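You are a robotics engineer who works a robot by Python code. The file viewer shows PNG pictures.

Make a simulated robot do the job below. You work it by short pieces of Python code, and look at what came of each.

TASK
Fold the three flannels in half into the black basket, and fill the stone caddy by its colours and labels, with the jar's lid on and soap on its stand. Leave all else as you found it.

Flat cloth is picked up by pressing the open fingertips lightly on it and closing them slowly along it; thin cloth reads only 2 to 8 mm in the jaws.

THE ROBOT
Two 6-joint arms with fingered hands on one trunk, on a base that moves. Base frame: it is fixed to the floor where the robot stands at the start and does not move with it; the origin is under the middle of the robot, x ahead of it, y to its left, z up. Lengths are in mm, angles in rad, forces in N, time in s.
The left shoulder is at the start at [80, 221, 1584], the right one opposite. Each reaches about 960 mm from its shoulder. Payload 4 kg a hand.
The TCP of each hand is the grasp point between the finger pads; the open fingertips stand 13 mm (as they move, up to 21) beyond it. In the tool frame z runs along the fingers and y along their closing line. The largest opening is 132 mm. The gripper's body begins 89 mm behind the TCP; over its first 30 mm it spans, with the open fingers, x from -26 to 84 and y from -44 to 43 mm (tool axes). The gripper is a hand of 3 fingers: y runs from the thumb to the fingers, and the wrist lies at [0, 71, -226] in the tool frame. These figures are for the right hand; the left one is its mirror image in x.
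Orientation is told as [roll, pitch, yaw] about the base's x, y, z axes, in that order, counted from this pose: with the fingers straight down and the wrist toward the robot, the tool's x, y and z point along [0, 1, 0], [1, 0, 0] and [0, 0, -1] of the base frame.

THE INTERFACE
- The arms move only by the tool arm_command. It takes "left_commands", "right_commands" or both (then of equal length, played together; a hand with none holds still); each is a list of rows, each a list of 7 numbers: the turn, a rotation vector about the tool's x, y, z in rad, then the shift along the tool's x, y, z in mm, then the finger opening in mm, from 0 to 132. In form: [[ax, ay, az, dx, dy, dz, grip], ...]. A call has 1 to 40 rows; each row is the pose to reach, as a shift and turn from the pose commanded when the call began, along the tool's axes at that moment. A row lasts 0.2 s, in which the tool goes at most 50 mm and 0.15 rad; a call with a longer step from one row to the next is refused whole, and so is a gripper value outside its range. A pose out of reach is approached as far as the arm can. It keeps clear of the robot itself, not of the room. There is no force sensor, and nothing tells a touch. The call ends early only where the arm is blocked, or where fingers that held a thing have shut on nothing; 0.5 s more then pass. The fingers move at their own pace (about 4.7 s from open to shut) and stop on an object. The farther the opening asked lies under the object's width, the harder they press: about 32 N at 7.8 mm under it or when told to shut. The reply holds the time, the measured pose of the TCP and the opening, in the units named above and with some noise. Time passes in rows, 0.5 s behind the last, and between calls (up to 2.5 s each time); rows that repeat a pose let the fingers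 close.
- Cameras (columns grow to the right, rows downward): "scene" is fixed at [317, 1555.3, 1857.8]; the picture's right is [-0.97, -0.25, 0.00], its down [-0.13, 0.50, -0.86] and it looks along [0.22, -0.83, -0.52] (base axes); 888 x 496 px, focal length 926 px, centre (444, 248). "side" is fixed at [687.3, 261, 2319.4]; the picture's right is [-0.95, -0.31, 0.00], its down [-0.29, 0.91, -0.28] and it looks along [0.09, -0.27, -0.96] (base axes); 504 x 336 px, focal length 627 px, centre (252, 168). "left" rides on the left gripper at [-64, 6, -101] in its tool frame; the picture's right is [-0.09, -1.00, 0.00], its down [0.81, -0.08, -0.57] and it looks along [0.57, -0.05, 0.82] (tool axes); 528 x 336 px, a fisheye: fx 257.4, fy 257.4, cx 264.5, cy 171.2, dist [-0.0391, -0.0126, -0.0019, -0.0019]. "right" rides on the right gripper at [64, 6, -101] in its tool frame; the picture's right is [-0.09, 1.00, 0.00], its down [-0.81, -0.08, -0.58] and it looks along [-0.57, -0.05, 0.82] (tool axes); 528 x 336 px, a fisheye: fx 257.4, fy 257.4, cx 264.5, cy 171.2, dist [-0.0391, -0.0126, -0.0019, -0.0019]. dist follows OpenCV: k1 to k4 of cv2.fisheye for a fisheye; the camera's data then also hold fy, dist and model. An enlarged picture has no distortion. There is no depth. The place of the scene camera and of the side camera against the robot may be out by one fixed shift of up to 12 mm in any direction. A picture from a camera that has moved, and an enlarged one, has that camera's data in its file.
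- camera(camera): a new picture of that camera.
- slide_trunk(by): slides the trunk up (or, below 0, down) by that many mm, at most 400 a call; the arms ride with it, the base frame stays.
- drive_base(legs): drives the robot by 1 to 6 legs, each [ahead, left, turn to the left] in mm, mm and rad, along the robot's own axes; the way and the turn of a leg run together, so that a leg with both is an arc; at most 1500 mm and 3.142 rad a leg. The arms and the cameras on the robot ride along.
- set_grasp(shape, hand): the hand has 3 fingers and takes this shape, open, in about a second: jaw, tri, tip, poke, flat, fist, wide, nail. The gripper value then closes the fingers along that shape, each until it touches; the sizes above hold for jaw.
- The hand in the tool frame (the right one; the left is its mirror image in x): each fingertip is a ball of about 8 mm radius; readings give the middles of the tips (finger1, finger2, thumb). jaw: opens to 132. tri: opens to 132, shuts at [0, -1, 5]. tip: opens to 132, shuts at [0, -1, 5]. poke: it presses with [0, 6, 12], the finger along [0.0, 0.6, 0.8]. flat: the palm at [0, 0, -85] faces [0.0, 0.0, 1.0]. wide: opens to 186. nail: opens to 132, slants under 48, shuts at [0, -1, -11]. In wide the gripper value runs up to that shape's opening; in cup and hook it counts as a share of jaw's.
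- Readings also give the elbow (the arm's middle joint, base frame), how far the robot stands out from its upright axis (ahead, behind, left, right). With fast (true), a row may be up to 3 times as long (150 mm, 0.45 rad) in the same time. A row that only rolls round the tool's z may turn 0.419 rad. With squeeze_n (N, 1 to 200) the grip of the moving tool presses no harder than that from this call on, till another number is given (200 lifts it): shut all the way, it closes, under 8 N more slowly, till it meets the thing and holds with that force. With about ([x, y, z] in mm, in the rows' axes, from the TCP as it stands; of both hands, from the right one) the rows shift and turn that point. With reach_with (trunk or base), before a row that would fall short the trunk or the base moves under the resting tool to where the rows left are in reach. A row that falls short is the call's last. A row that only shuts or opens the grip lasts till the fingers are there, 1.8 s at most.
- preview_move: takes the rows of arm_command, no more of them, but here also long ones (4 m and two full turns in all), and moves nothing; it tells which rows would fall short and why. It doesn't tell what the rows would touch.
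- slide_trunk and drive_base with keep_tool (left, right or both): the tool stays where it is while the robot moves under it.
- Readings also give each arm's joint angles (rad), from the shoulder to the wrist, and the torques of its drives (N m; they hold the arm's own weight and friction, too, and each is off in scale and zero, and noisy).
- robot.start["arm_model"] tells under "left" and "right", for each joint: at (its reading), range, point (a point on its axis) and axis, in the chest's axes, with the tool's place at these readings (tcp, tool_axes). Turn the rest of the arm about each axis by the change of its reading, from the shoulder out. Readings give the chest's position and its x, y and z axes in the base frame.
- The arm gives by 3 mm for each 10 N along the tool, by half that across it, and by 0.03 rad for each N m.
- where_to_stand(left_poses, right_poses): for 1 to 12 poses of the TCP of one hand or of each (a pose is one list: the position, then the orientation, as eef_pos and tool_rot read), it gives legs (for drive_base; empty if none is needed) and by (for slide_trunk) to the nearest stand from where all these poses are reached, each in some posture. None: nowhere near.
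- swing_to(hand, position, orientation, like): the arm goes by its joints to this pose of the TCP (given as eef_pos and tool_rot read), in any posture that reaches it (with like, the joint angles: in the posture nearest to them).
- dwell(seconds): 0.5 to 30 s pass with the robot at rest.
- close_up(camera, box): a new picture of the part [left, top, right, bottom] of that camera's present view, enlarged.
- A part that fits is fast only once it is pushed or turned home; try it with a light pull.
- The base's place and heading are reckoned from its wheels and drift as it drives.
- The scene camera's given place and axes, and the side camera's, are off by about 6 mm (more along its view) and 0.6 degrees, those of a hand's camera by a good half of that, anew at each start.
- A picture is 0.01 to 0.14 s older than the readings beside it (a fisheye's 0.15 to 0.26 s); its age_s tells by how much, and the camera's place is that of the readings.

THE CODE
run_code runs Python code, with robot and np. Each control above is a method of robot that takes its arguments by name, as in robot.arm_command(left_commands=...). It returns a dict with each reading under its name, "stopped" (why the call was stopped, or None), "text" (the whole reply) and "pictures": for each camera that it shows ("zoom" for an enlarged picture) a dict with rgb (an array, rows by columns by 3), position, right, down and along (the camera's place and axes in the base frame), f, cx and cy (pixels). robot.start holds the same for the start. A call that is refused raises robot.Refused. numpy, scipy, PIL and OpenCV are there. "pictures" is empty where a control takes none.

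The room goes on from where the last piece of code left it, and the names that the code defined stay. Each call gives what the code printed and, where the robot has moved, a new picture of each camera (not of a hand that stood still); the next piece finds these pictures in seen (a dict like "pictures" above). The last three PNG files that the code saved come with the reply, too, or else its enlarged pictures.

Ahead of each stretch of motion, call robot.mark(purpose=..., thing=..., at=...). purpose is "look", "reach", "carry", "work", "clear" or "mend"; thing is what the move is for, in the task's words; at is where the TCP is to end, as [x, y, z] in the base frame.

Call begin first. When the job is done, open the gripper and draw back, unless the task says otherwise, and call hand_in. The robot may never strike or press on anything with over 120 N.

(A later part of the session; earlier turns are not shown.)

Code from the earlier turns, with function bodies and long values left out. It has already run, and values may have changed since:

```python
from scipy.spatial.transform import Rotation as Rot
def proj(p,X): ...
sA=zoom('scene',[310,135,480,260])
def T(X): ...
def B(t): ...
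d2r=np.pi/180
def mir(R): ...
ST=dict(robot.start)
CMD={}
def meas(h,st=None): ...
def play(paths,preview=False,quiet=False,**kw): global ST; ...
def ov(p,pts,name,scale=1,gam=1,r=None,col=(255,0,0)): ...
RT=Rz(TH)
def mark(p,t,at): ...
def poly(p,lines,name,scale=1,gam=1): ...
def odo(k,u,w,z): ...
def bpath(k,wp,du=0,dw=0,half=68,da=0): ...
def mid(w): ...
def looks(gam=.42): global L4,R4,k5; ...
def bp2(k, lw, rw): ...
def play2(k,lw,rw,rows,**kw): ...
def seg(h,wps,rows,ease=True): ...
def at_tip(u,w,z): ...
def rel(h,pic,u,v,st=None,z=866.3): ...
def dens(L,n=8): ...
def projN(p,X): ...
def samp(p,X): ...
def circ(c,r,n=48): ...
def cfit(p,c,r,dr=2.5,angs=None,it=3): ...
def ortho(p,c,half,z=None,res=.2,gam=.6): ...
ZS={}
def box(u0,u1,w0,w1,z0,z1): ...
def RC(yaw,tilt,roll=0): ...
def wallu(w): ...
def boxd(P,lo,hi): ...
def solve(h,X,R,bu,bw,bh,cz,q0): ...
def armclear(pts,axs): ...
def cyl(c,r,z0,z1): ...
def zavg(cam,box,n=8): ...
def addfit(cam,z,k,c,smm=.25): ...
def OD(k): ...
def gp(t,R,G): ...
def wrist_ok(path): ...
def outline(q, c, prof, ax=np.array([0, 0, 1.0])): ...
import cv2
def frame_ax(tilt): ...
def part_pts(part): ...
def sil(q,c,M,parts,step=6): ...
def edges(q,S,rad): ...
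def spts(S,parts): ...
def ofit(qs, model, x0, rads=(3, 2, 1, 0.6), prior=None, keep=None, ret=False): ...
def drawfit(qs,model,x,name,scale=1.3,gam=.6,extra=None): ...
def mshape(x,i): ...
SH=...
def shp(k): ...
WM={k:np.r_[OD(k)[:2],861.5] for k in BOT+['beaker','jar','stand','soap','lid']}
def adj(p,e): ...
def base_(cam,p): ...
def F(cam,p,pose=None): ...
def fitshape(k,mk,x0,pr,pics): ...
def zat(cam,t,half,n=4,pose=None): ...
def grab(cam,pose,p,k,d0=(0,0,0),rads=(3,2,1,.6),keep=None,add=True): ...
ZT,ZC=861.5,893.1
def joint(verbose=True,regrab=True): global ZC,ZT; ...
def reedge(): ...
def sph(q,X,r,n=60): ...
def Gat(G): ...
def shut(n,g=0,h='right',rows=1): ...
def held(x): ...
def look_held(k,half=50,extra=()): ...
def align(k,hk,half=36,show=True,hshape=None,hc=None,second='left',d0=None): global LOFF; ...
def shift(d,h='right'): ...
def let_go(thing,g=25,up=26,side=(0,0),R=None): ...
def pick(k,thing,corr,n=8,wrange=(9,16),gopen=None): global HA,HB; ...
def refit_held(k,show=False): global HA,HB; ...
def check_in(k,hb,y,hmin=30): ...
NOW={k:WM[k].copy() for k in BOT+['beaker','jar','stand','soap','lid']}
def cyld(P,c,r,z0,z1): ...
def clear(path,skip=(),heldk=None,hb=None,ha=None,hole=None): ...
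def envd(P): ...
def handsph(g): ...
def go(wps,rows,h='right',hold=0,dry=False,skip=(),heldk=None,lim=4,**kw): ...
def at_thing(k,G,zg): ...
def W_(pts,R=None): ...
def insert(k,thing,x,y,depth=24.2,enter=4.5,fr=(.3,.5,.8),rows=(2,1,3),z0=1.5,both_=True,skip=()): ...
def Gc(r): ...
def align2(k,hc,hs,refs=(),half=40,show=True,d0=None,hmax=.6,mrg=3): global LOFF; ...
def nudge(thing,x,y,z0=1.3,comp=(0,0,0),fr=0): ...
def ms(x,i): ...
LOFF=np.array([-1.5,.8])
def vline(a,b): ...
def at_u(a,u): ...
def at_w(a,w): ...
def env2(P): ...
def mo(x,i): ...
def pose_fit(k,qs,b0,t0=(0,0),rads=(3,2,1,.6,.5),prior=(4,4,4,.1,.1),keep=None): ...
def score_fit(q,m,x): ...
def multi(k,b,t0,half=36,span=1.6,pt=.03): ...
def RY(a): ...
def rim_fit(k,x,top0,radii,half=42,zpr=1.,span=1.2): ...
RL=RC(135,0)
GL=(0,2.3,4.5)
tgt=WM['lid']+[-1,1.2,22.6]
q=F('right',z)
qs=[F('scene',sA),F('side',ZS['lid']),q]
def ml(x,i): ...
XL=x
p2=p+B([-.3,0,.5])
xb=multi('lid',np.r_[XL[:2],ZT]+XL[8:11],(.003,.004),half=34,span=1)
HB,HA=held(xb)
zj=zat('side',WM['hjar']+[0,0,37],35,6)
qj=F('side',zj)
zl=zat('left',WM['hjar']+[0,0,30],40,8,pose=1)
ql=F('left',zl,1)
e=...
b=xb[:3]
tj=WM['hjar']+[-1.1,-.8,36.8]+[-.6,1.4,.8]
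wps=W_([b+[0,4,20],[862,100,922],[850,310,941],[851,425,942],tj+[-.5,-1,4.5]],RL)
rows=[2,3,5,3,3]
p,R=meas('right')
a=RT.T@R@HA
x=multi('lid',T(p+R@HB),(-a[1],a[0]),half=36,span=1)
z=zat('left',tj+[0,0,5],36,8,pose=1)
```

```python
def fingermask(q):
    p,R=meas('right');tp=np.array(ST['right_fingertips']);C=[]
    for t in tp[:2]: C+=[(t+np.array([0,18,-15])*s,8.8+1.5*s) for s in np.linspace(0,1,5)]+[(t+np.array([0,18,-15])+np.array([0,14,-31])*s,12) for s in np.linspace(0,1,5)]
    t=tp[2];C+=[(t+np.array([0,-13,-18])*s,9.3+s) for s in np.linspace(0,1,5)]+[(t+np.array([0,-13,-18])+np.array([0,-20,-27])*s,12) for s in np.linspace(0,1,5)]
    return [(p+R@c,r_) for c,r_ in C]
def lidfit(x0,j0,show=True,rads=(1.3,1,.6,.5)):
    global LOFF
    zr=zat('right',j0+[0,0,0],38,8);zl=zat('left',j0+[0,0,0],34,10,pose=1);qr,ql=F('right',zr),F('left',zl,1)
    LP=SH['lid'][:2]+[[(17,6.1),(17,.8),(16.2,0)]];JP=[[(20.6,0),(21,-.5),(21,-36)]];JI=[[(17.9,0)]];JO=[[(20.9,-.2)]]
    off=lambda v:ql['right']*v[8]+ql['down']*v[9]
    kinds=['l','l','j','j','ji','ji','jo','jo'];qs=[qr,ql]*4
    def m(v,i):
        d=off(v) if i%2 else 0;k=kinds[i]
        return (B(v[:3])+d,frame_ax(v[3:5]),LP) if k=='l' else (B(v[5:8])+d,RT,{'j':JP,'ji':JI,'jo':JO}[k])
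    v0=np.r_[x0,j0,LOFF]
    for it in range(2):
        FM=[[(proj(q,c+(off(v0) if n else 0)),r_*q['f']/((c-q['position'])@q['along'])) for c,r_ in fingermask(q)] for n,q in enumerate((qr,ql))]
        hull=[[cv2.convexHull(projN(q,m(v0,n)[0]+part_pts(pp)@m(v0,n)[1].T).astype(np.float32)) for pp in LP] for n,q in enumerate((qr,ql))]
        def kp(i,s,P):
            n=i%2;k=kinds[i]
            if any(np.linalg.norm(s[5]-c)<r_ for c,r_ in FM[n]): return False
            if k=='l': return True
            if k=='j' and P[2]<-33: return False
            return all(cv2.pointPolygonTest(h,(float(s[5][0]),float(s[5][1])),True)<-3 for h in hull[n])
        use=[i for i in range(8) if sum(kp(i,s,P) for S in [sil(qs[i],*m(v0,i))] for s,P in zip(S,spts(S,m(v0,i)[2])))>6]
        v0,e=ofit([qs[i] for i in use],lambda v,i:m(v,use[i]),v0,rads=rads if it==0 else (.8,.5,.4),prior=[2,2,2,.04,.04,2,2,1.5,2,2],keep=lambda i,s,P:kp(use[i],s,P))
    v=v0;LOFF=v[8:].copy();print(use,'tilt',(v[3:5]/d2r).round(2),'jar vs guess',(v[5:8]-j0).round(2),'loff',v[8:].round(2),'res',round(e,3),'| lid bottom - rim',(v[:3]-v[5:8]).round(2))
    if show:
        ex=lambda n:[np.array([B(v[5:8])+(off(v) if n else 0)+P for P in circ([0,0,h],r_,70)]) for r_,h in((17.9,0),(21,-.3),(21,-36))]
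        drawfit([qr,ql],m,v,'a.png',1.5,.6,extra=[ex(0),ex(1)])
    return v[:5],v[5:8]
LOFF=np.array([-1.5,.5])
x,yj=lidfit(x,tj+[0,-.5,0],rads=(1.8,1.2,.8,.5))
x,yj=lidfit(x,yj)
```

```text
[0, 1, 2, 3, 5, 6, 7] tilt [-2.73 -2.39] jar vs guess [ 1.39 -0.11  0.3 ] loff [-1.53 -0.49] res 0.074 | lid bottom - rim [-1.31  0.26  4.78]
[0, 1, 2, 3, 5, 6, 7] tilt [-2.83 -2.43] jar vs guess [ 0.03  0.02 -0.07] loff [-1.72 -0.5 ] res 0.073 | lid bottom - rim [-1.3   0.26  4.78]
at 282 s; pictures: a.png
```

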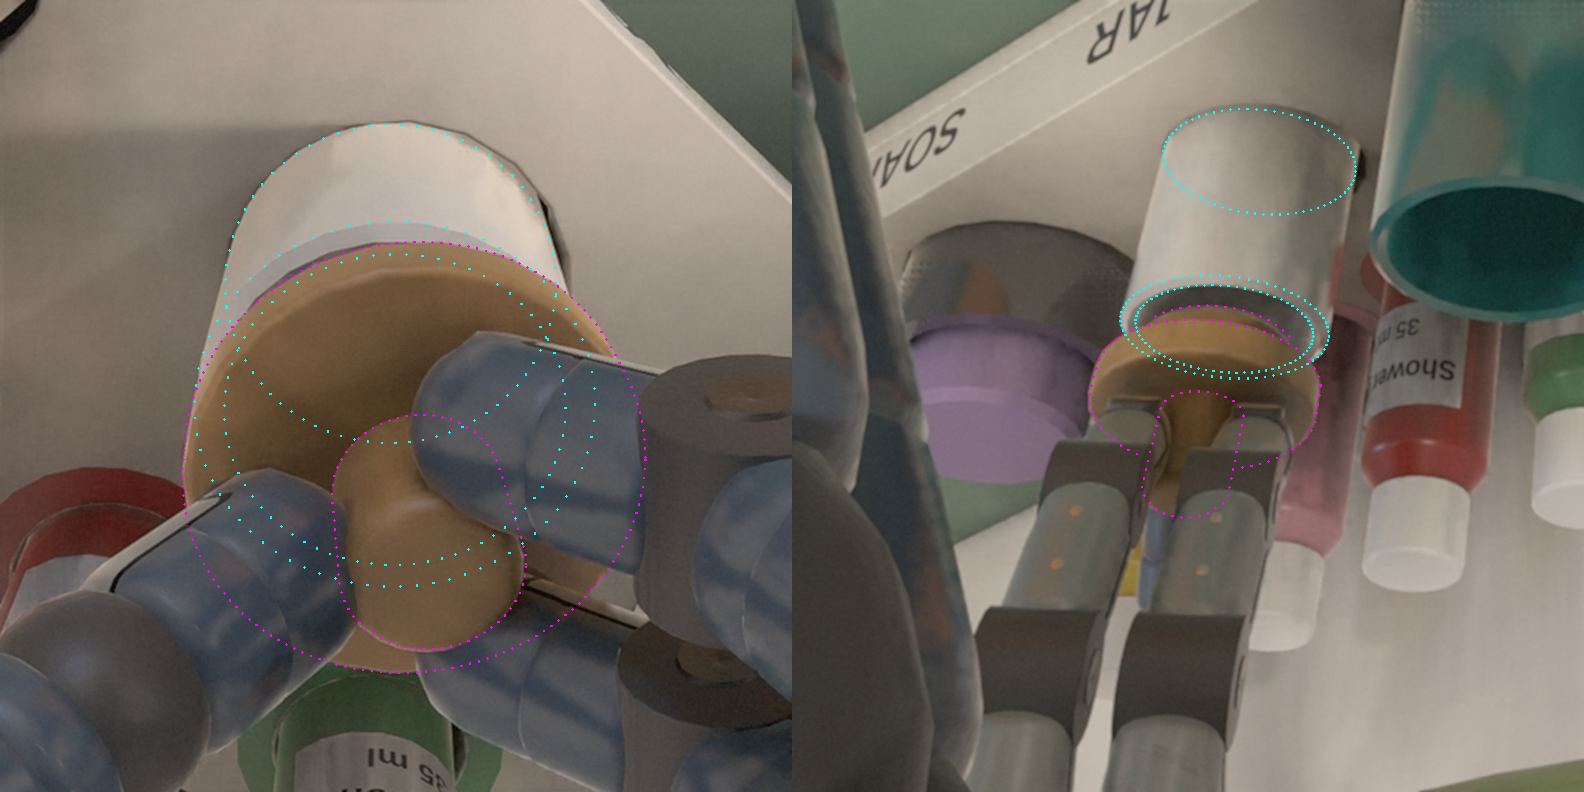

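```python
p,R=meas('right');HB,HA=held(x);pc,Rc=CMD['right'];b=T(pc+Rc@HB)+(yj-x[:3])+[0,.3,1.6]
Rn=Rot.from_rotvec(-.95*(RT@np.r_[x[3:5],0])).as_matrix()@Rc
mark('carry','jar lid',gp(b-[0,0,7.6],Rn,HB))
r=go([(gp(b,Rn,HB),Rn,0)],[3],skip=('jar',))
p,R=meas('right');a=RT.T@R@HA
x,yj=lidfit(np.r_[T(p+R@HB),-a[1],a[0]],yj,rads=(1.5,1,.6,.5))
x,yj=lidfit(x,yj)
```

```text
steps [2.04 0.03] arm [19.8, 0.48] {}
t 282.7 stopped: None base [382.3, 366.2, -0.367] chest z 1463.6
  right T [856.44 449.3  957.5 ] err [ 0.89 -0.12 -0.19] rot [-0.002, -0.001, -0.001] w 5.5 tips [[12.6, 10.9, 5.3], [-12.2, 9.3, 5.6], [-0.3, -9.9, 3.3]] 
     q [-0.429, 0.501, 0.0, 1.283, -0.593, -1.532, -1.977] tq [0.67, 19.5, -0.23, 6.93, -0.3, 0.31, 0.02]
[0, 1, 2, 3, 5, 6, 7] tilt [-0.55 -1.38] jar vs guess [-0.45  0.63 -0.68] loff [-1.82  0.61] res 0.074 | lid bottom - rim [ 1.2  -1.36  2.04]
[0, 1, 2, 3, 5, 6, 7] tilt [-0.85 -1.74] jar vs guess [-0.01  0.06 -0.09] loff [-1.83  0.83] res 0.082 | lid bottom - rim [ 1.28 -1.42  2.1 ]
at 283 s; pictures: scene, right, side, a.png
```

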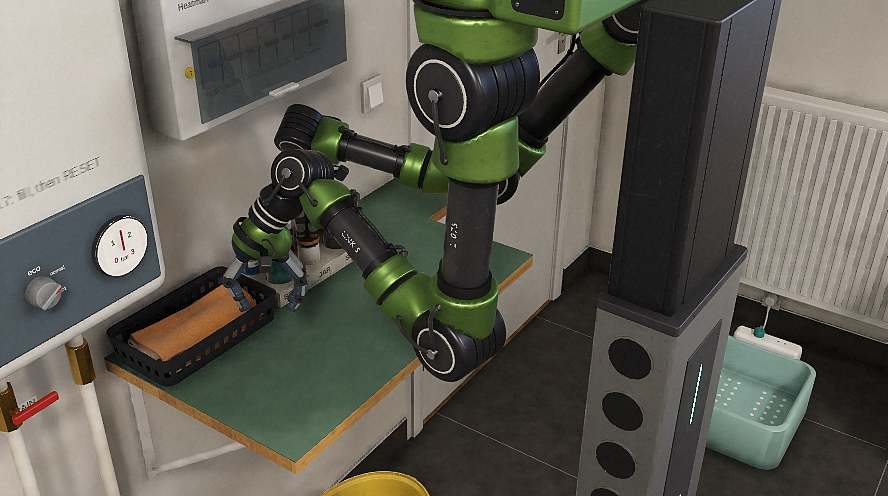

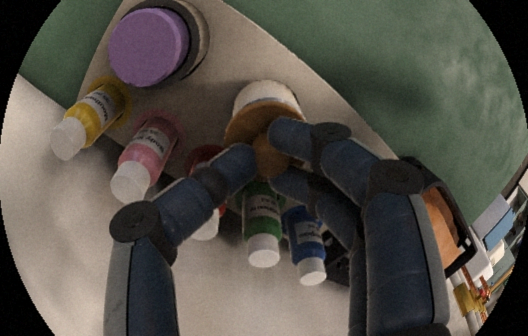

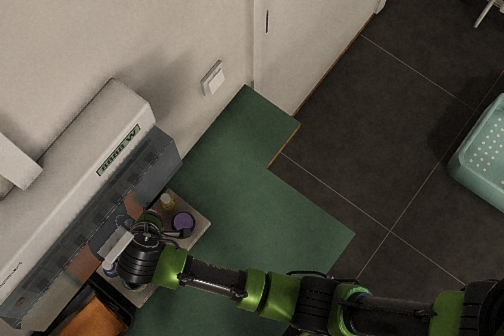

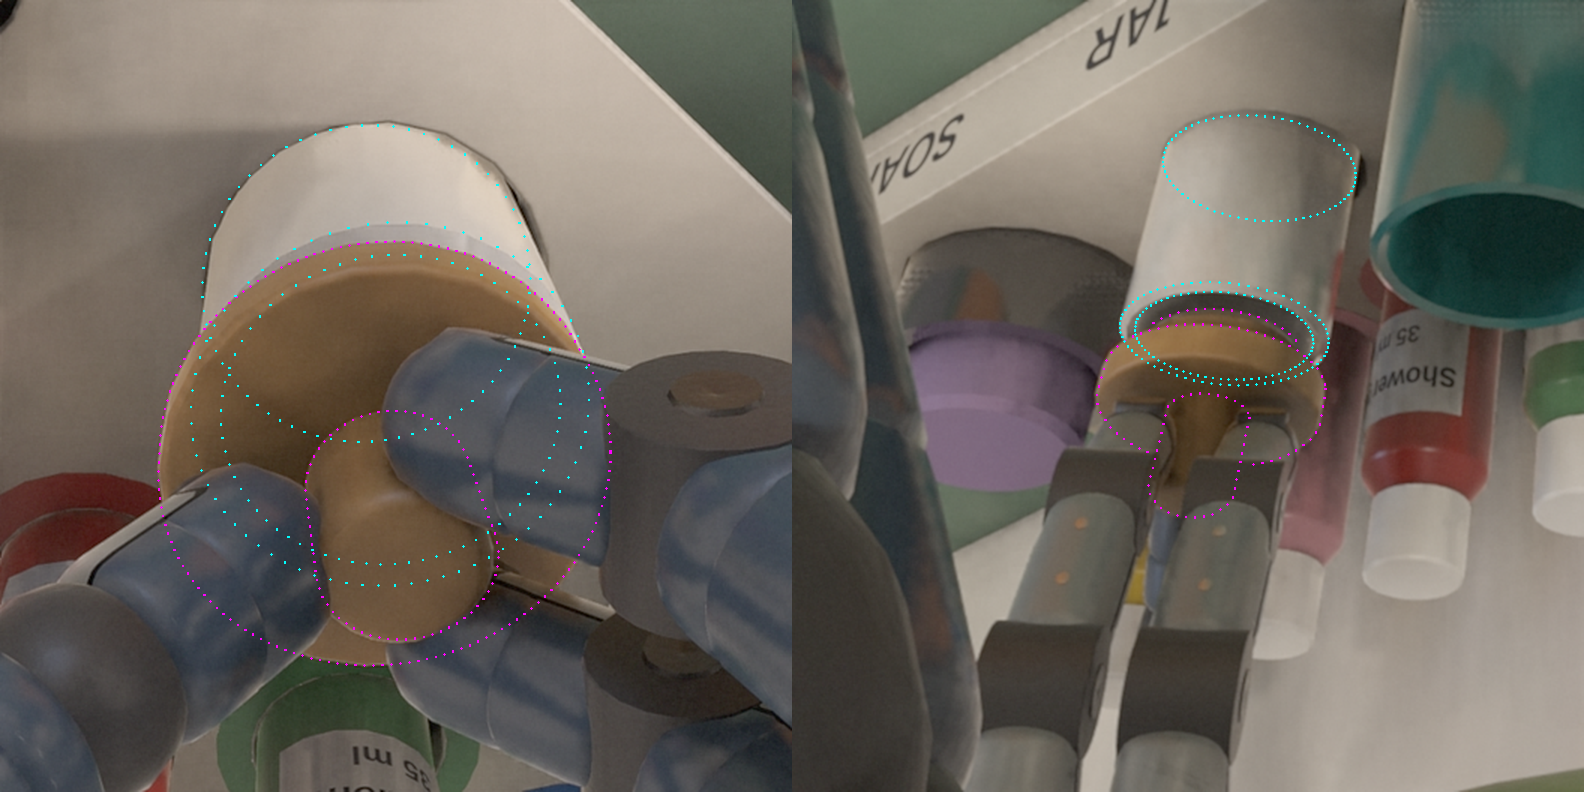

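```python
HB,HA=held(x)
r=nudge('jar lid',x,yj,z0=1.2,comp=(0.15,-0.3,0))
p,R=meas('right');x0=np.r_[T(p+R@HB),x[3:5]]
print(x0-np.r_[yj,0,0])
x,yj=lidfit(x0,yj)
```

```text
t 283.3 stopped: None base [382.3, 366.2, -0.367] chest z 1463.6
  right T [855.67 451.04 956.7 ] err [ 1.25  0.49 -0.08] rot [-0.002, -0.001, -0.003] w 5.5 tips [[12.6, 10.9, 5.3], [-12.2, 9.3, 5.6], [-0.3, -9.9, 3.3]] 
     q [-0.433, 0.501, 0.0, 1.281, -0.593, -1.532, -1.974] tq [0.0, 18.13, -0.65, 7.07, -0.4, 0.18, 0.15]
[ 0.51  0.32  1.3  -0.01 -0.03]
[0, 1, 2, 3, 5, 6, 7] tilt [ 0.05 -1.  ] jar vs guess [-0.44  0.96  0.09] loff [-2.18  1.11] res 0.051 | lid bottom - rim [ 1.02 -0.59  1.17]
at 283 s; pictures: scene, side, a.png
```

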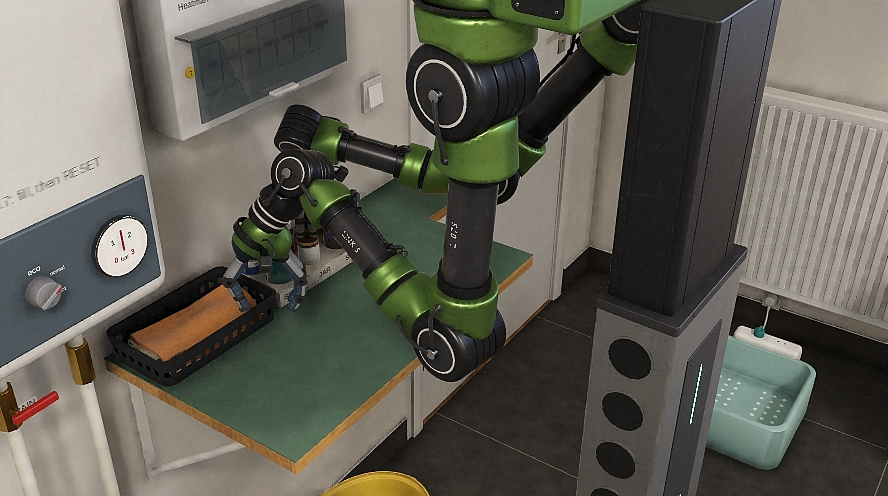

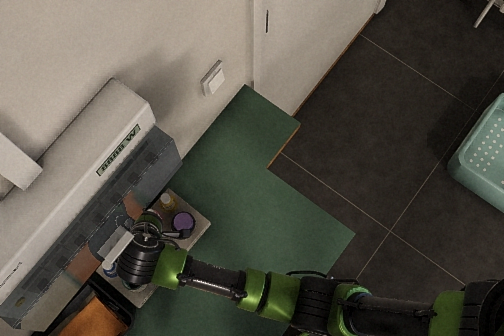

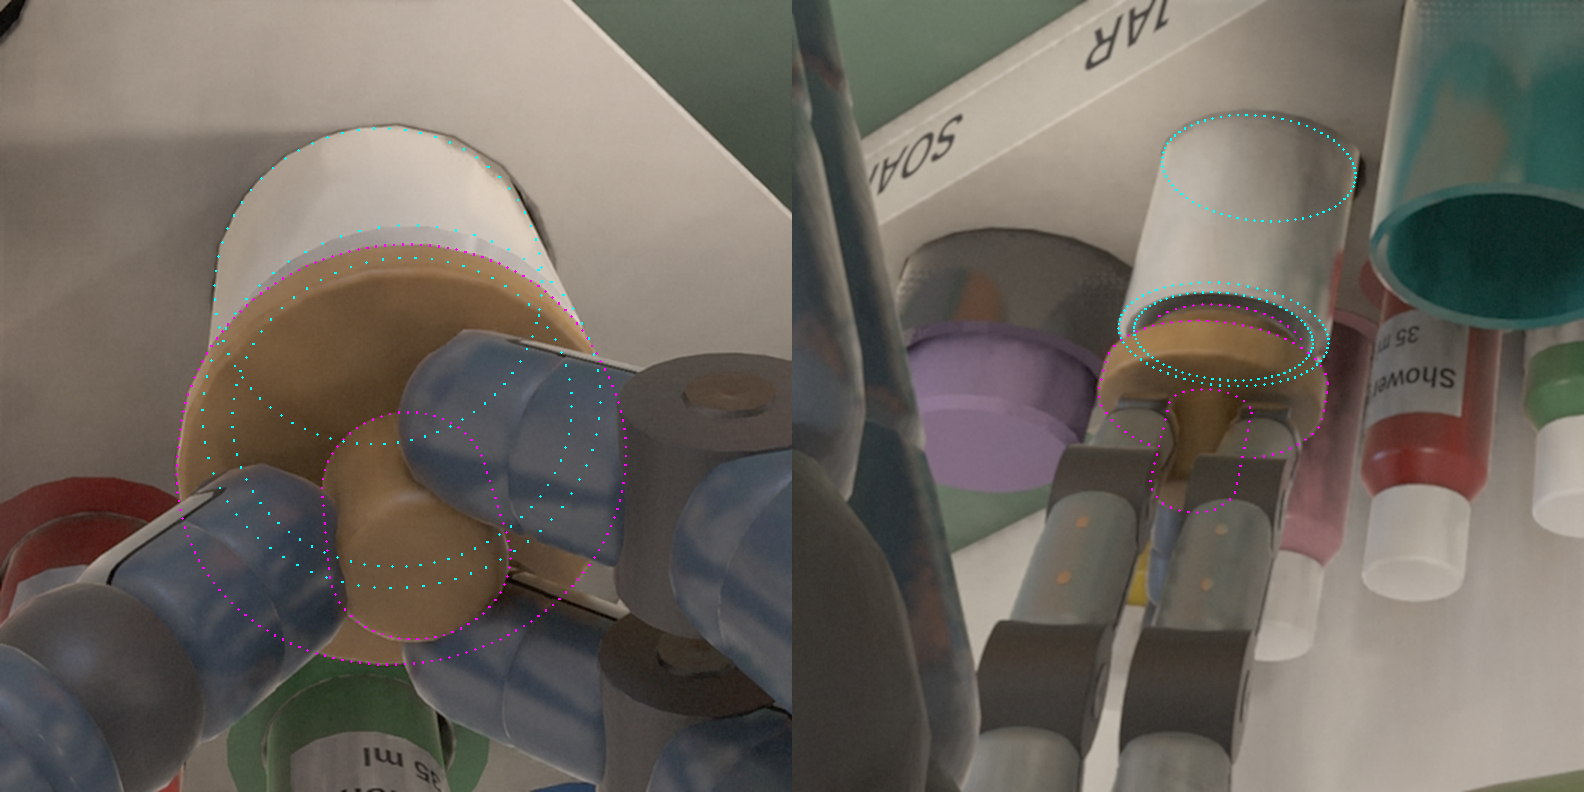

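```python
D=[]
for i in range(3):
    x,yj=lidfit(x,yj,show=False);D.append(np.r_[x[:3]-yj,x[3:5]/d2r])
print(np.mean(D,0),x,yj)
print(SH['lid'])
```

```text
[0, 1, 2, 3, 5, 6, 7] tilt [ 0.02 -0.88] jar vs guess [-0.01 -0.02  0.02] loff [-2.26  1.  ] res 0.071 | lid bottom - rim [ 1.   -0.59  1.15]
[0, 1, 2, 3, 5, 6, 7] tilt [-0.18 -1.  ] jar vs guess [ 0.05  0.01 -0.17] loff [-2.33  1.15] res 0.072 | lid bottom - rim [ 1.   -0.63  1.21]
[0, 1, 2, 3, 5, 6, 7] tilt [ 0.06 -0.98] jar vs guess [-0.06  0.02  0.22] loff [-2.18  1.02] res 0.049 | lid bottom - rim [ 1.02 -0.6   1.14]
[ 1.01 -0.61  1.16 -0.03 -0.95] [853.38 453.09 931.1    0.    -0.02] [852.36 453.69 929.96]
[[(np.float64(6.278881807986744), np.float64(28.012897616129138)), (np.float64(8.021479595184548), np.float64(26.270299828931336)), (np.float64(8.021479595184548), np.float64(12.161294900541264))], [(np.float64(20.93559822285265), np.float64(12.161294900541264)), (np.float64(21.93559822285265), np.float64(11.161294900541264)), (np.float64(21.93559822285265), np.float64(6.111967754646513))]]
at 283 s; pictures: 1811_zoom.png, 1812_zoom.png, 1813_zoom.png
```

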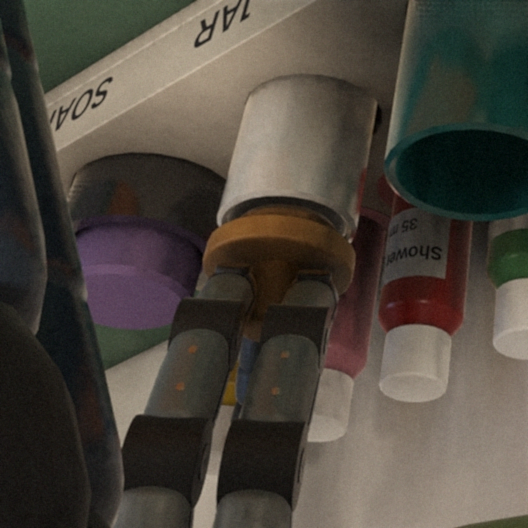

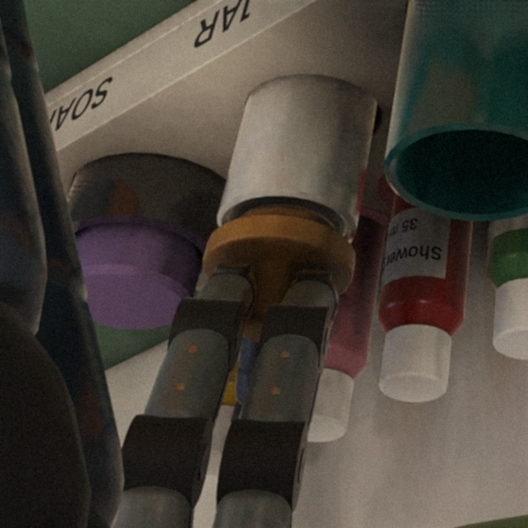

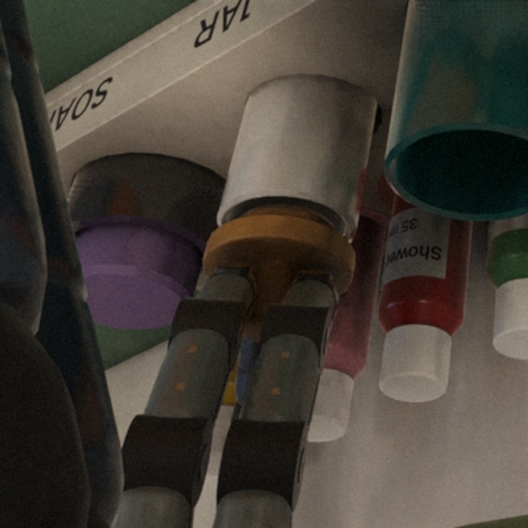

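```python
HB,HA=held(x)
p0,R0=CMD['right'];pm0=meas('right')[0]
mark('carry','jar lid',p0+B([-.9,.45,-7.2]))
pa=[(p0+B(d),R0,0) for d in ([-.9,.45,-.2],[-.9,.45,-1.4],[-.9,.45,-3.2],[-.9,.45,-5.2],[-.9,.45,-7.2])]
r=play({'right':pa})
p,R=meas('right');x0=np.r_[T(p+R@HB),x[3:5]]
print(x0-np.r_[yj,0,0])
zr=zat('right',yj,38,8);zl=zat('left',yj,34,10,pose=1)
from PIL import Image
Image.fromarray(np.hstack([cv2.resize(z['rgb'].astype(np.uint8),(800,800),interpolation=cv2.INTER_CUBIC) for z in (zr,zl)])).save('a.png')
```

```text
t 284.6 stopped: None base [382.3, 366.2, -0.367] chest z 1463.7
  right T [854.81 451.04 951.9 ] err [1.3  0.04 2.32] rot [-0.002, -0.004, -0.001] w 5.2 tips [[12.2, 10.3, 4.5], [-12.2, 9.3, 5.6], [-1.3, -10.1, 3.7]] 
     q [-0.433, 0.497, 0.0, 1.272, -0.593, -1.52, -1.965] tq [-0.3, 14.24, -0.79, 3.76, 0.21, 0.04, 0.01]
[ 0.22 -0.59 -3.66  0.   -0.02]
at 285 s; pictures: scene, right, side, a.png
```

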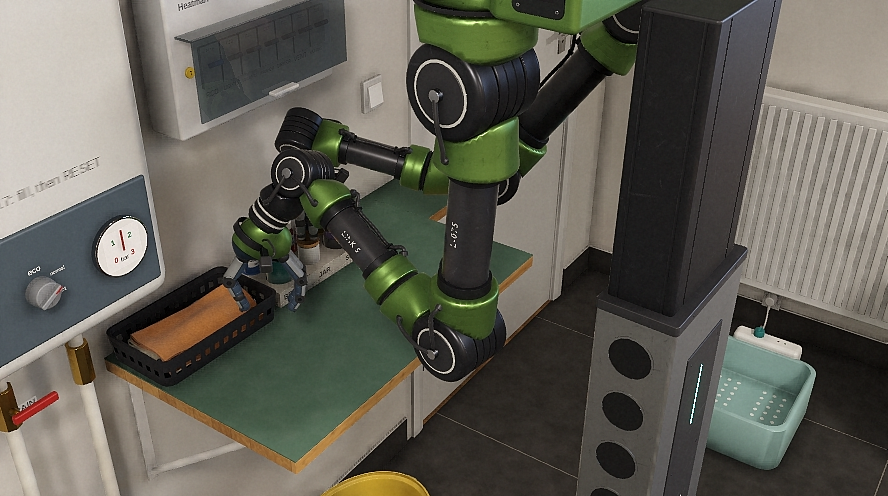

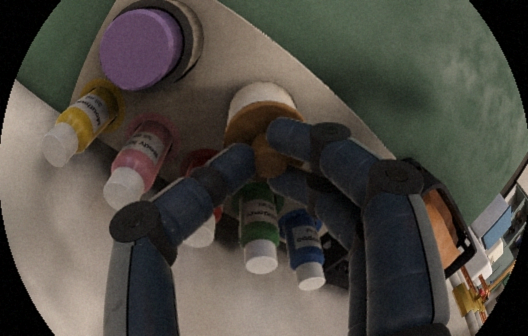

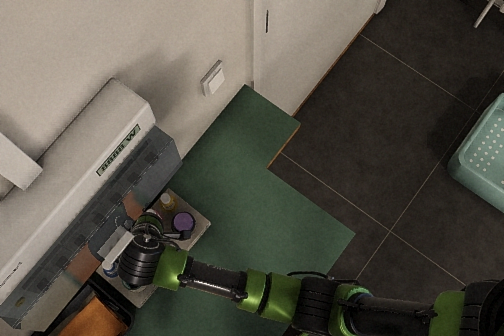

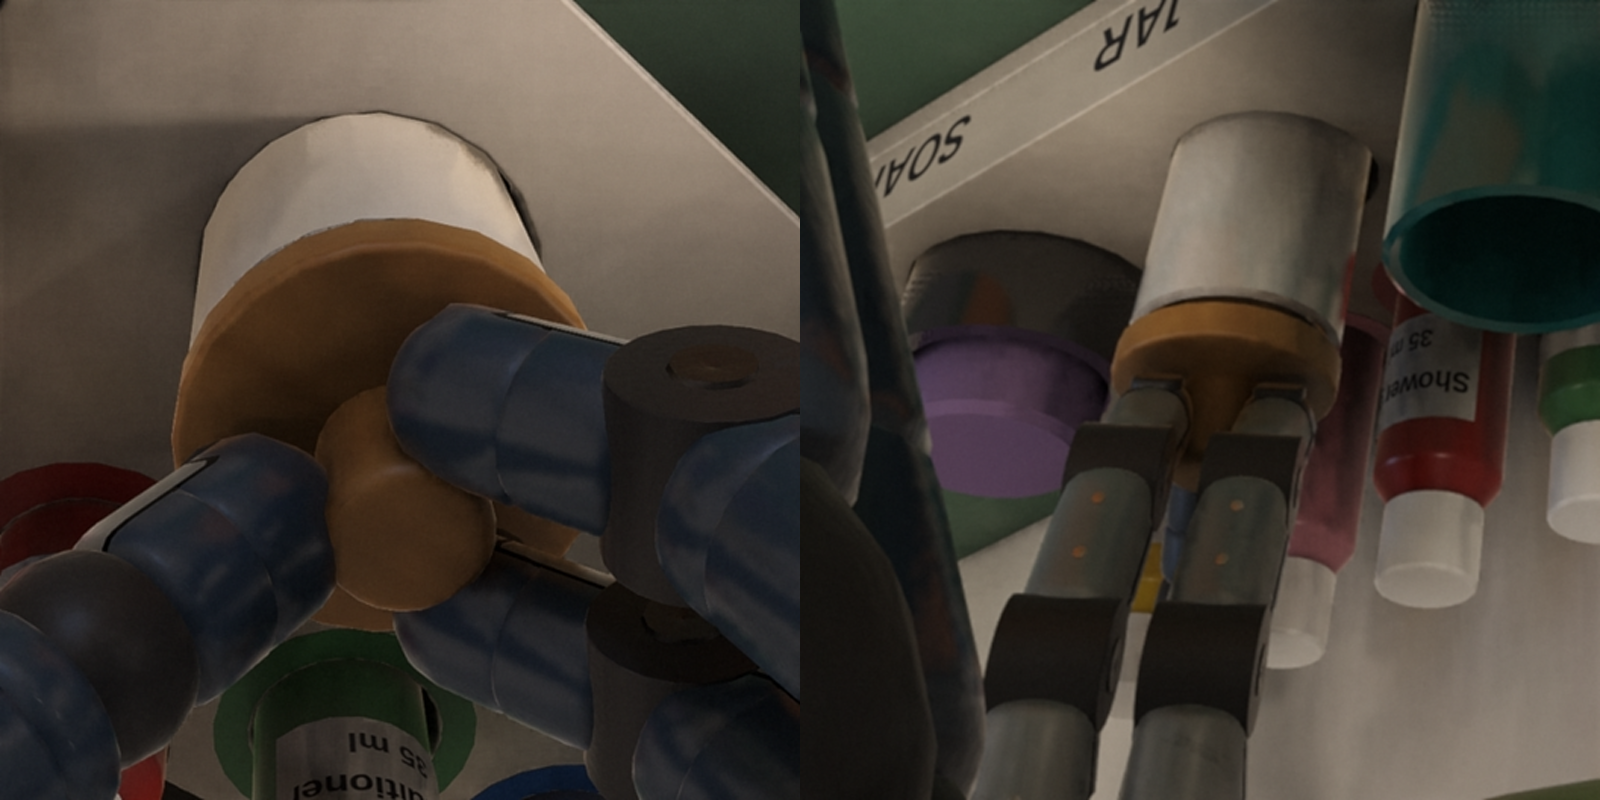

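```python
x1,yj1=lidfit(x0,yj)
print(x1,yj1)
zl=zat('left',yj+[0,0,2],24,12,pose=1)
Image.fromarray(np.clip(255*(cv2.resize(zl['rgb'].astype(np.float32),(1000,1000),interpolation=cv2.INTER_CUBIC)/255).clip(0,1)**.6,0,255).astype(np.uint8)).save('b.png')
print(ST['text'])
```

```text
[0, 1, 2, 3] tilt [0.56 0.18] jar vs guess [ 0.25 -1.03  0.64] loff [-1.53 -0.08] res 0.043 | lid bottom - rim [-0.25  0.24 -4.02]
[852.36 452.9  926.57   0.01   0.  ] [852.61 452.66 930.59]
clock: 284.6
left_eef_pos: [895.6, 424.9, 1004.7]
left_tool_rot: [0.002, -0.002, -2.725]
left_gripper_width: 59.2
left_shape: jaw
left_fingertips: [[-12.4, 37.9, 4.8], [12.1, 36.4, 4.8], [0.5, -38.5, 4.5]]
left_joint angles: [-0.099, -0.065, 0.0, 2.178, -0.52, -1.616, -2.416]
left_joint torques: [-0.43, 7.08, 0.03, 5.67, -0.39, 0.45, 0.0]
left_elbow: [549.0, 538.0, 1087.0]
right_eef_pos: [959.5, 116.2, 951.9]
right_tool_rot: [-0.007, -0.058, 1.99]
right_gripper_width: 5.2
right_shape: jaw
right_fingertips: [[12.2, 10.3, 4.5], [-12.2, 9.3, 5.6], [-1.3, -10.1, 3.7]]
right_joint angles: [-0.433, 0.497, 0.0, 1.272, -0.593, -1.52, -1.965]
right_joint torques: [-0.3, 14.24, -0.79, 3.76, 0.21, 0.04, 0.01]
right_elbow: [590.0, 146.0, 1152.0]
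right joints allow a turn about the tool's z of: [1.047, -0.873]
trunk travel left (down, up): [-716.0, 124.0]
robot x, y, heading: [382.3, 366.2, -0.367]
stands out: [680.0, 290.0, 300.0, 320.0]
chest position: [386.2, 366.0, 1463.7]
chest axes: [[0.9333, -0.359, -0.002], [0.359, 0.9333, -0.0005], [0.0021, -0.0003, 1.0]]
at 285 s; pictures: a.png, b.png
```

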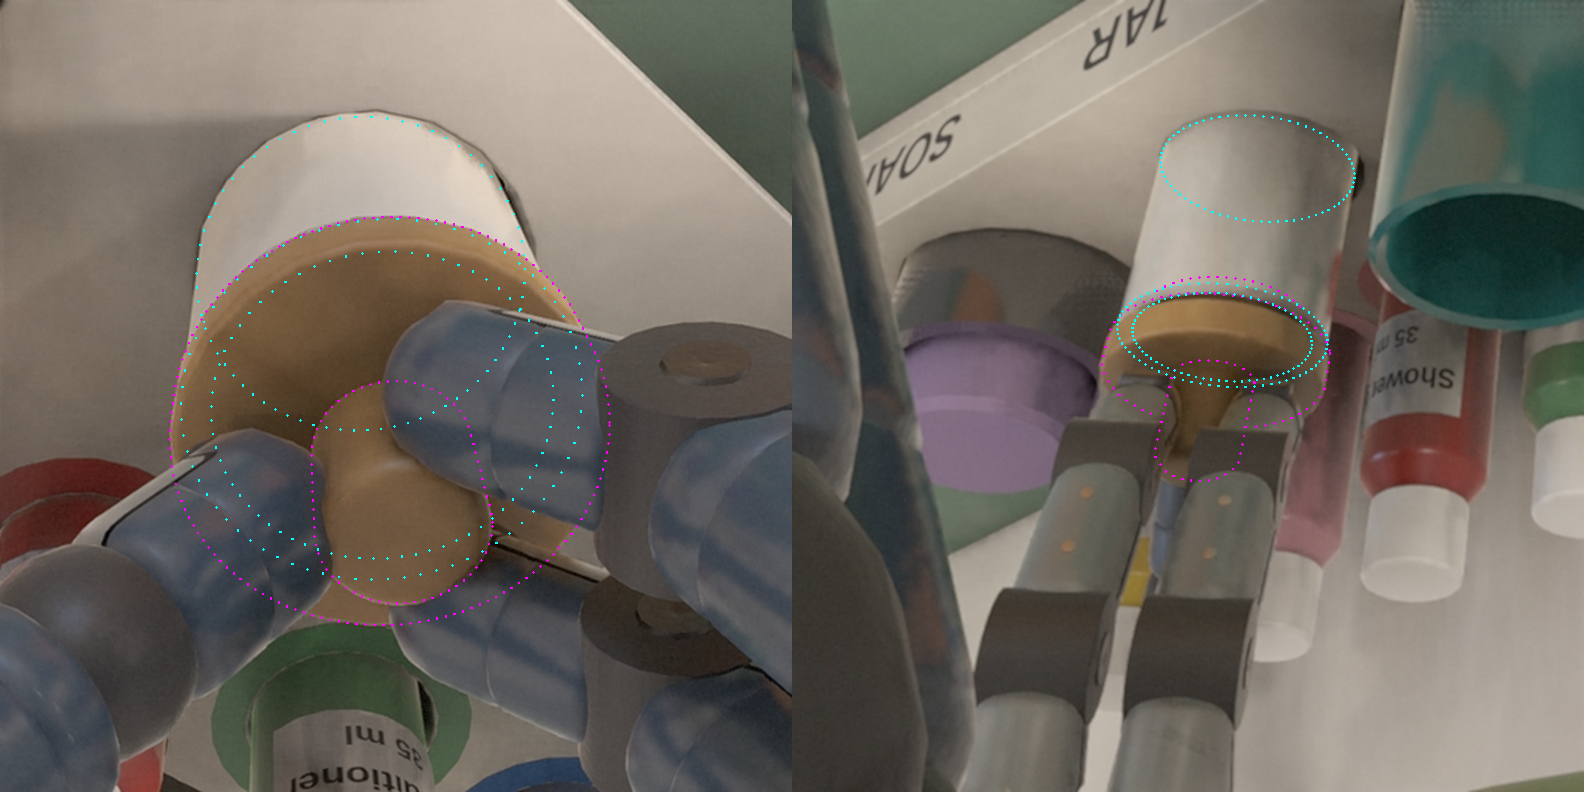

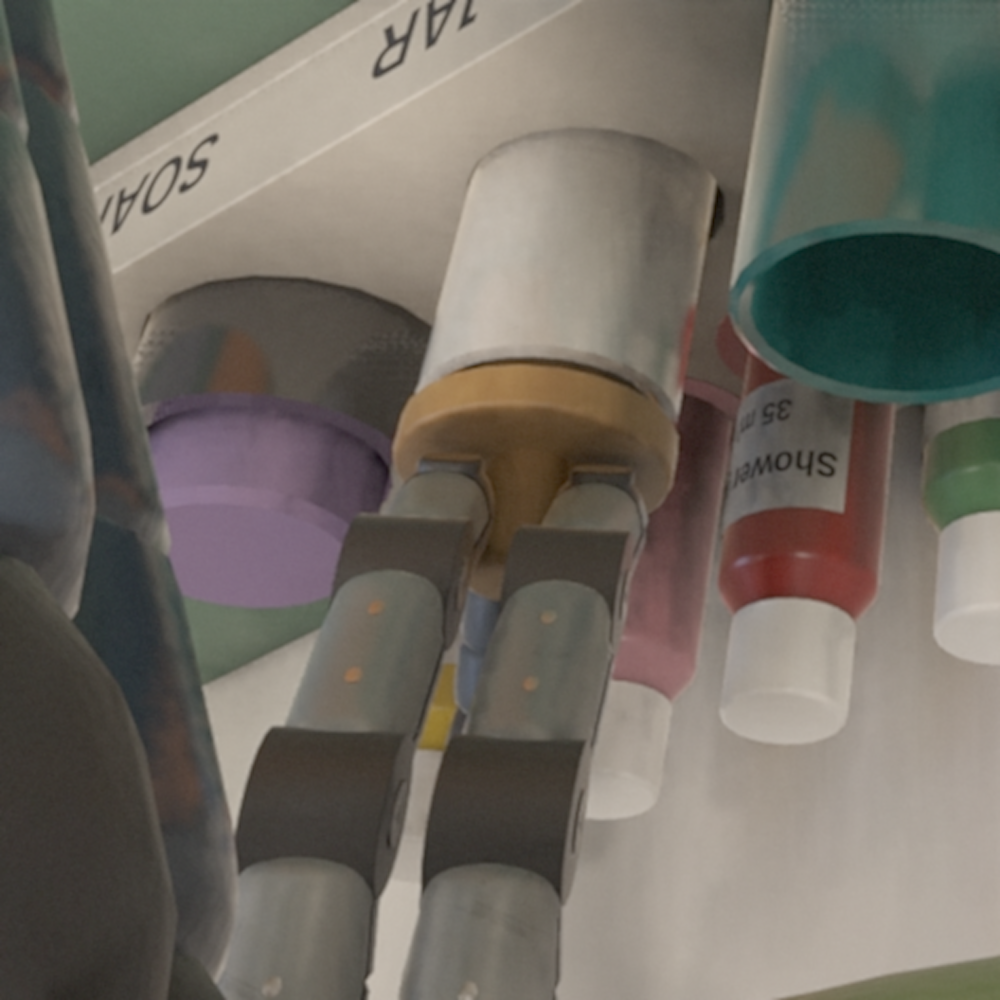

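```python
p0,R0=CMD['right']
mark('work','jar lid',p0+B([0,0,-8]))
pa=[(p0+B([0,0,-d]),R0,0) for d in (1.5,3.5,5.5,7,8)]
r=play({'right':pa})
def lidpics(name='a.png'):
    zr=zat('right',yj,38,8);zl=zat('left',yj+[0,0,2],24,12,pose=1)
    g=lambda z:np.clip(255*(cv2.resize(z['rgb'].astype(np.float32),(800,800),interpolation=cv2.INTER_CUBIC)/255).clip(0,1)**.6,0,255).astype(np.uint8)
    Image.fromarray(np.hstack([g(zr),g(zl)])).save(name);return zr,zl
ZP1=lidpics()
```

```text
t 285.8 stopped: None base [382.2, 366.2, -0.367] chest z 1463.8
  right T [855.2  450.86 948.5 ] err [ 1.68 -0.13  6.92] rot [-0.005, -0.007, -0.002] w 5.8 tips [[12.2, 10.3, 4.5], [-12.2, 9.3, 5.6], [-0.8, -9.5, 3.0]] 
     q [-0.433, 0.499, 0.0, 1.257, -0.597, -1.508, -1.957] tq [0.38, 11.2, -0.3, 1.51, 0.78, 0.17, 0.03]
at 286 s; pictures: scene, right, side, a.png
```

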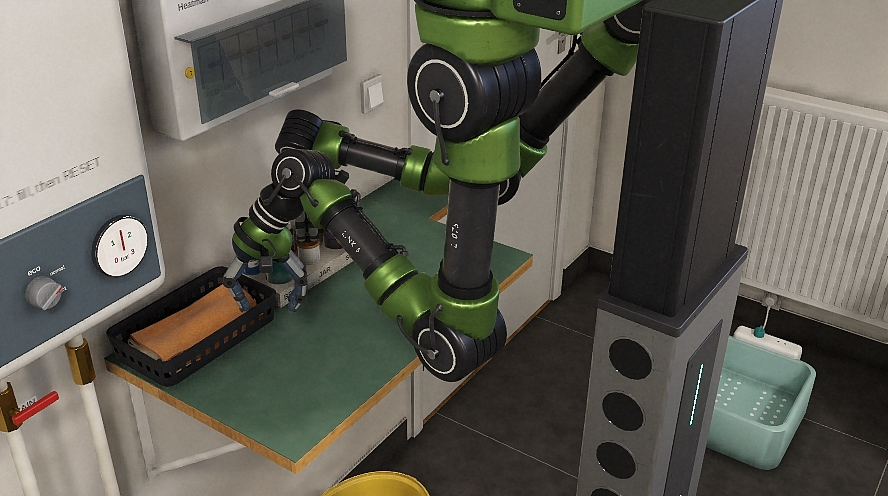

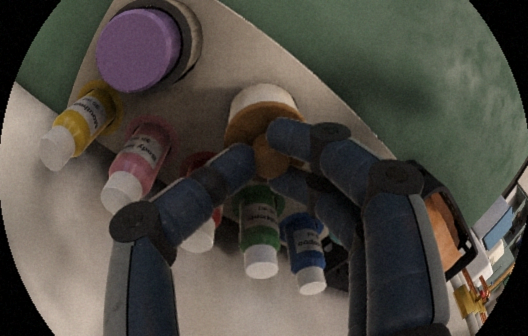

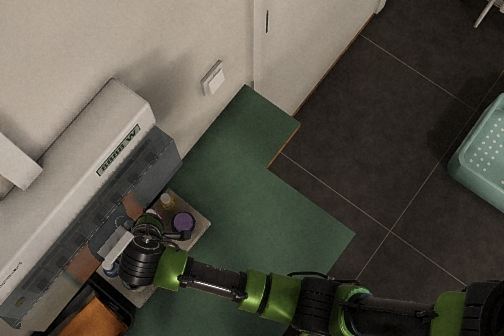

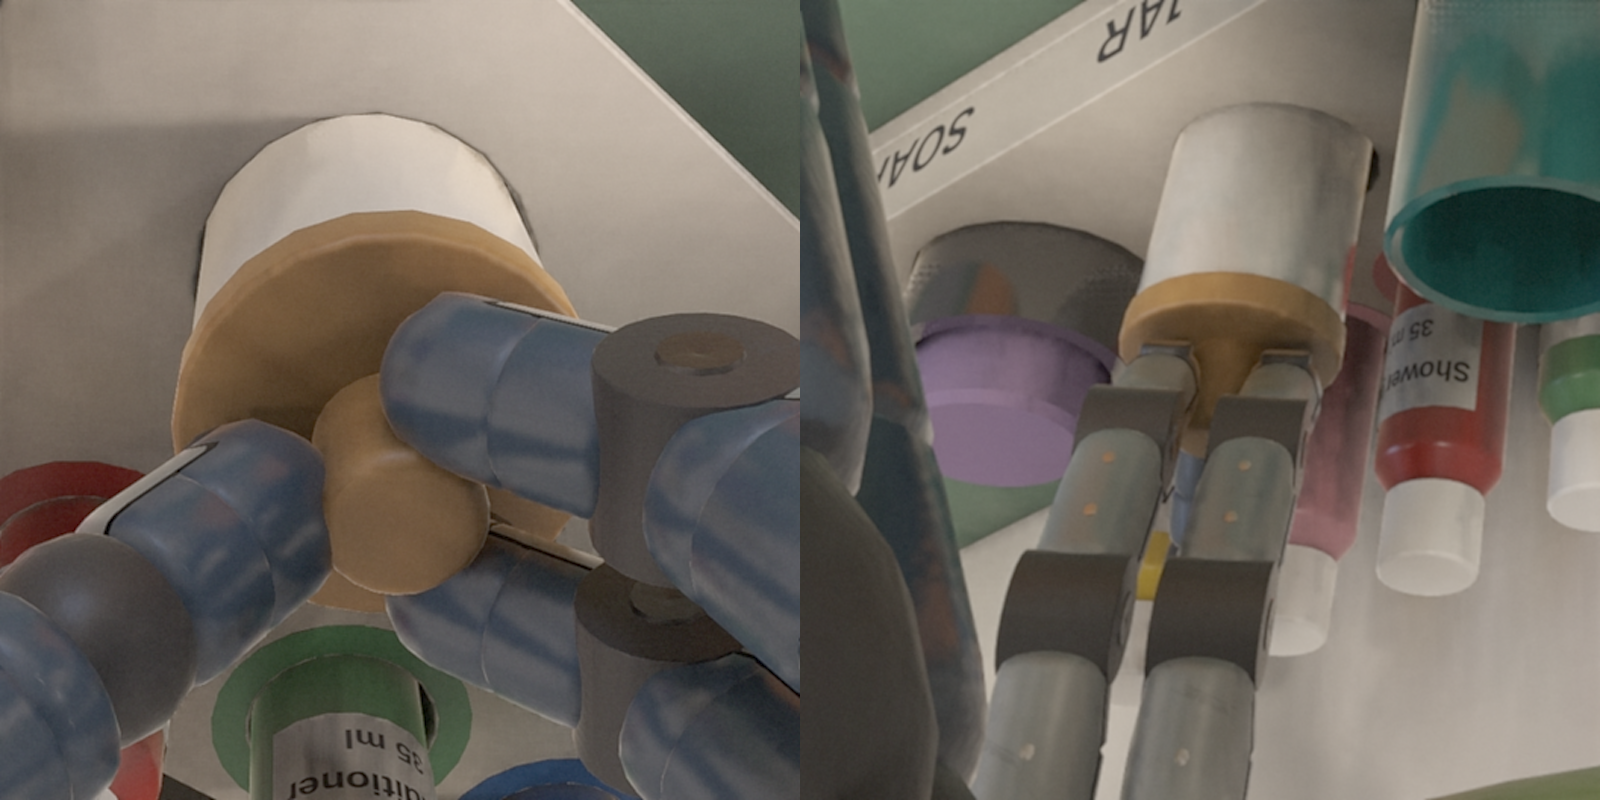

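```python
zl=zat('left',yj+[-5,8,0],10,12,pose=1)
g=lambda z,n=900:np.clip(255*(cv2.resize(z['rgb'].astype(np.float32),(n,n),interpolation=cv2.INTER_CUBIC)/255).clip(0,1)**.6,0,255).astype(np.uint8)
zs=zat('scene',yj,40,8)
print(zl['rgb'].shape,zs['rgb'].shape)
Image.fromarray(np.hstack([g(zl),g(zs)])).save('a.png')
p,R=meas('right');x0=np.r_[T(p+R@HB),0,0];print(x0[:3]-yj)
x2,yj2=lidfit(x0,yj,show=False);print(x2,yj2)
```

```text
(528, 528, 3) (496, 888, 3)
[ 0.71 -0.8  -7.07]
[0, 1, 2, 3] tilt [0.45 1.03] jar vs guess [ 0.37 -0.75 -0.  ] loff [-1.99 -0.08] res 0.05 | lid bottom - rim [-0.35 -0.08 -6.34]
[852.37 452.86 923.61   0.01   0.02] [852.72 452.94 929.95]
at 286 s; pictures: a.png
```

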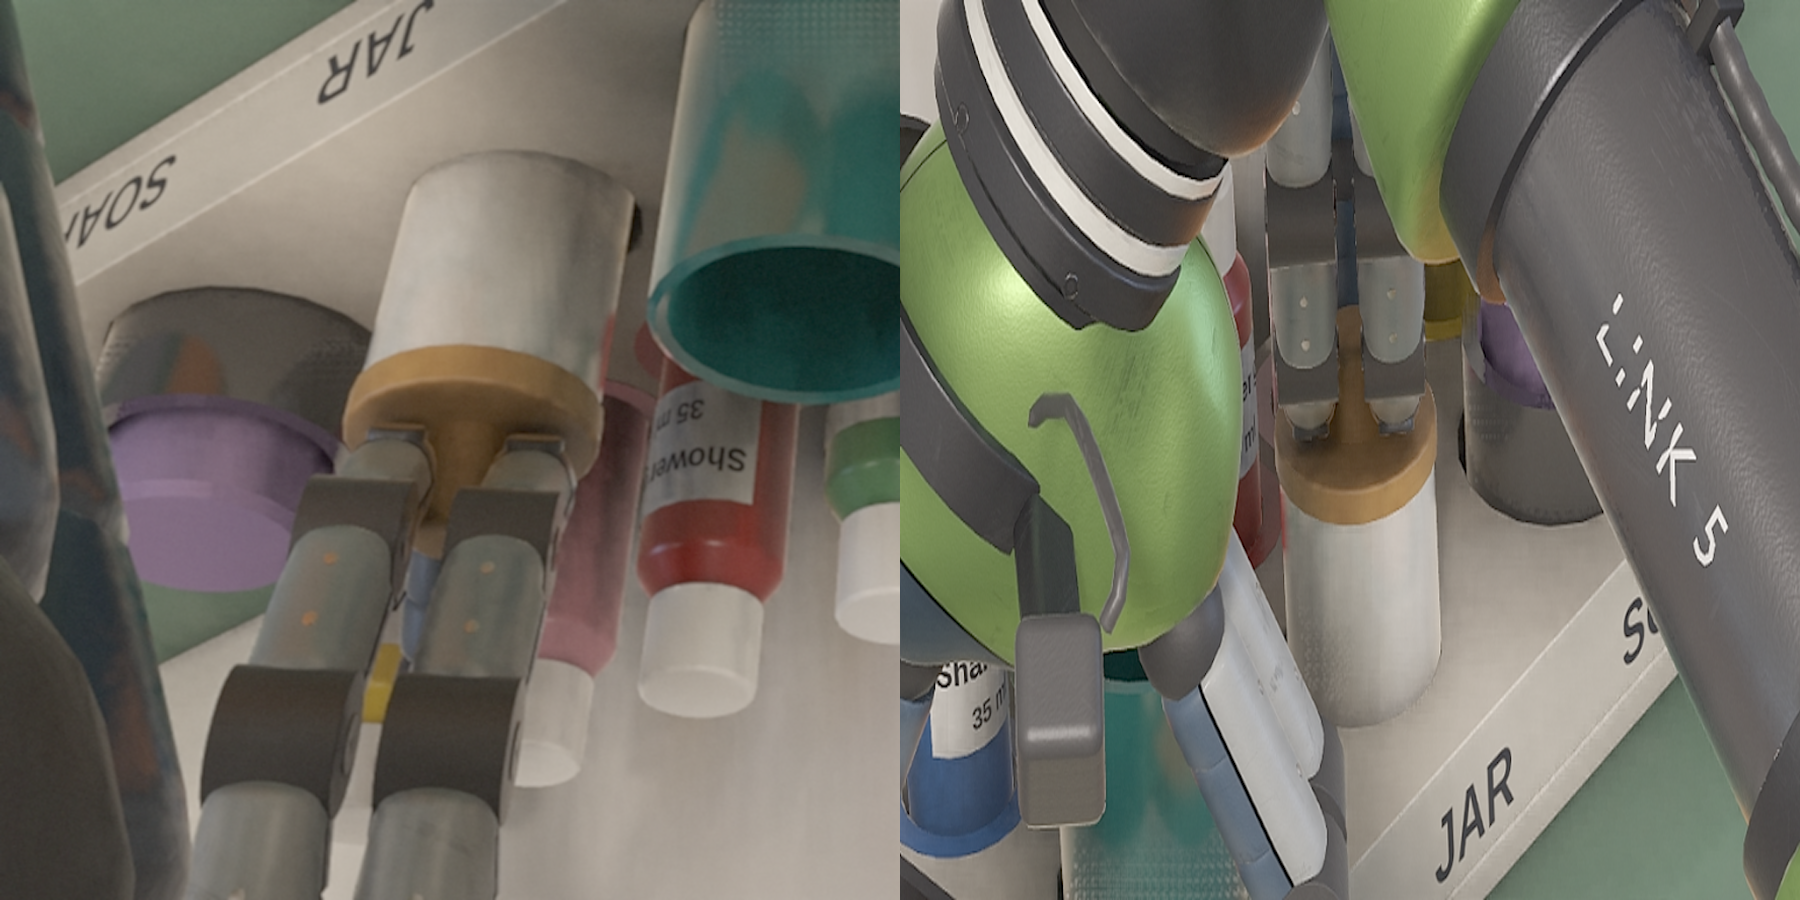

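```python
p0,R0=CMD['right'];PPRESS=p0.copy()
mark('work','jar lid',p0+B([0,0,11.5]))
pa=[(p0+B([0,0,d]),R0,0) for d in (3.5,7,9.5,11.5)]
r=play({'right':pa})
ZP2=lidpics()
p,R=meas('right');x0=np.r_[T(p+R@HB),0,0];print(x0[:3]-yj)
```

```text
t 287.0 stopped: None base [382.3, 366.2, -0.367] chest z 1463.5
  right T [854.5  451.02 952.6 ] err [ 0.98  0.02 -0.48] rot [-0.002, -0.001, -0.001] w 5.4 tips [[12.2, 10.3, 4.5], [-12.2, 9.3, 5.6], [0.6, -11.1, 4.5]] 
     q [-0.433, 0.496, 0.0, 1.278, -0.593, -1.525, -1.967] tq [-0.12, 17.75, -0.2, 7.74, -0.36, 0.16, -0.11]
[-0.15 -0.62 -2.96]
at 287 s; pictures: scene, right, side, a.png
```

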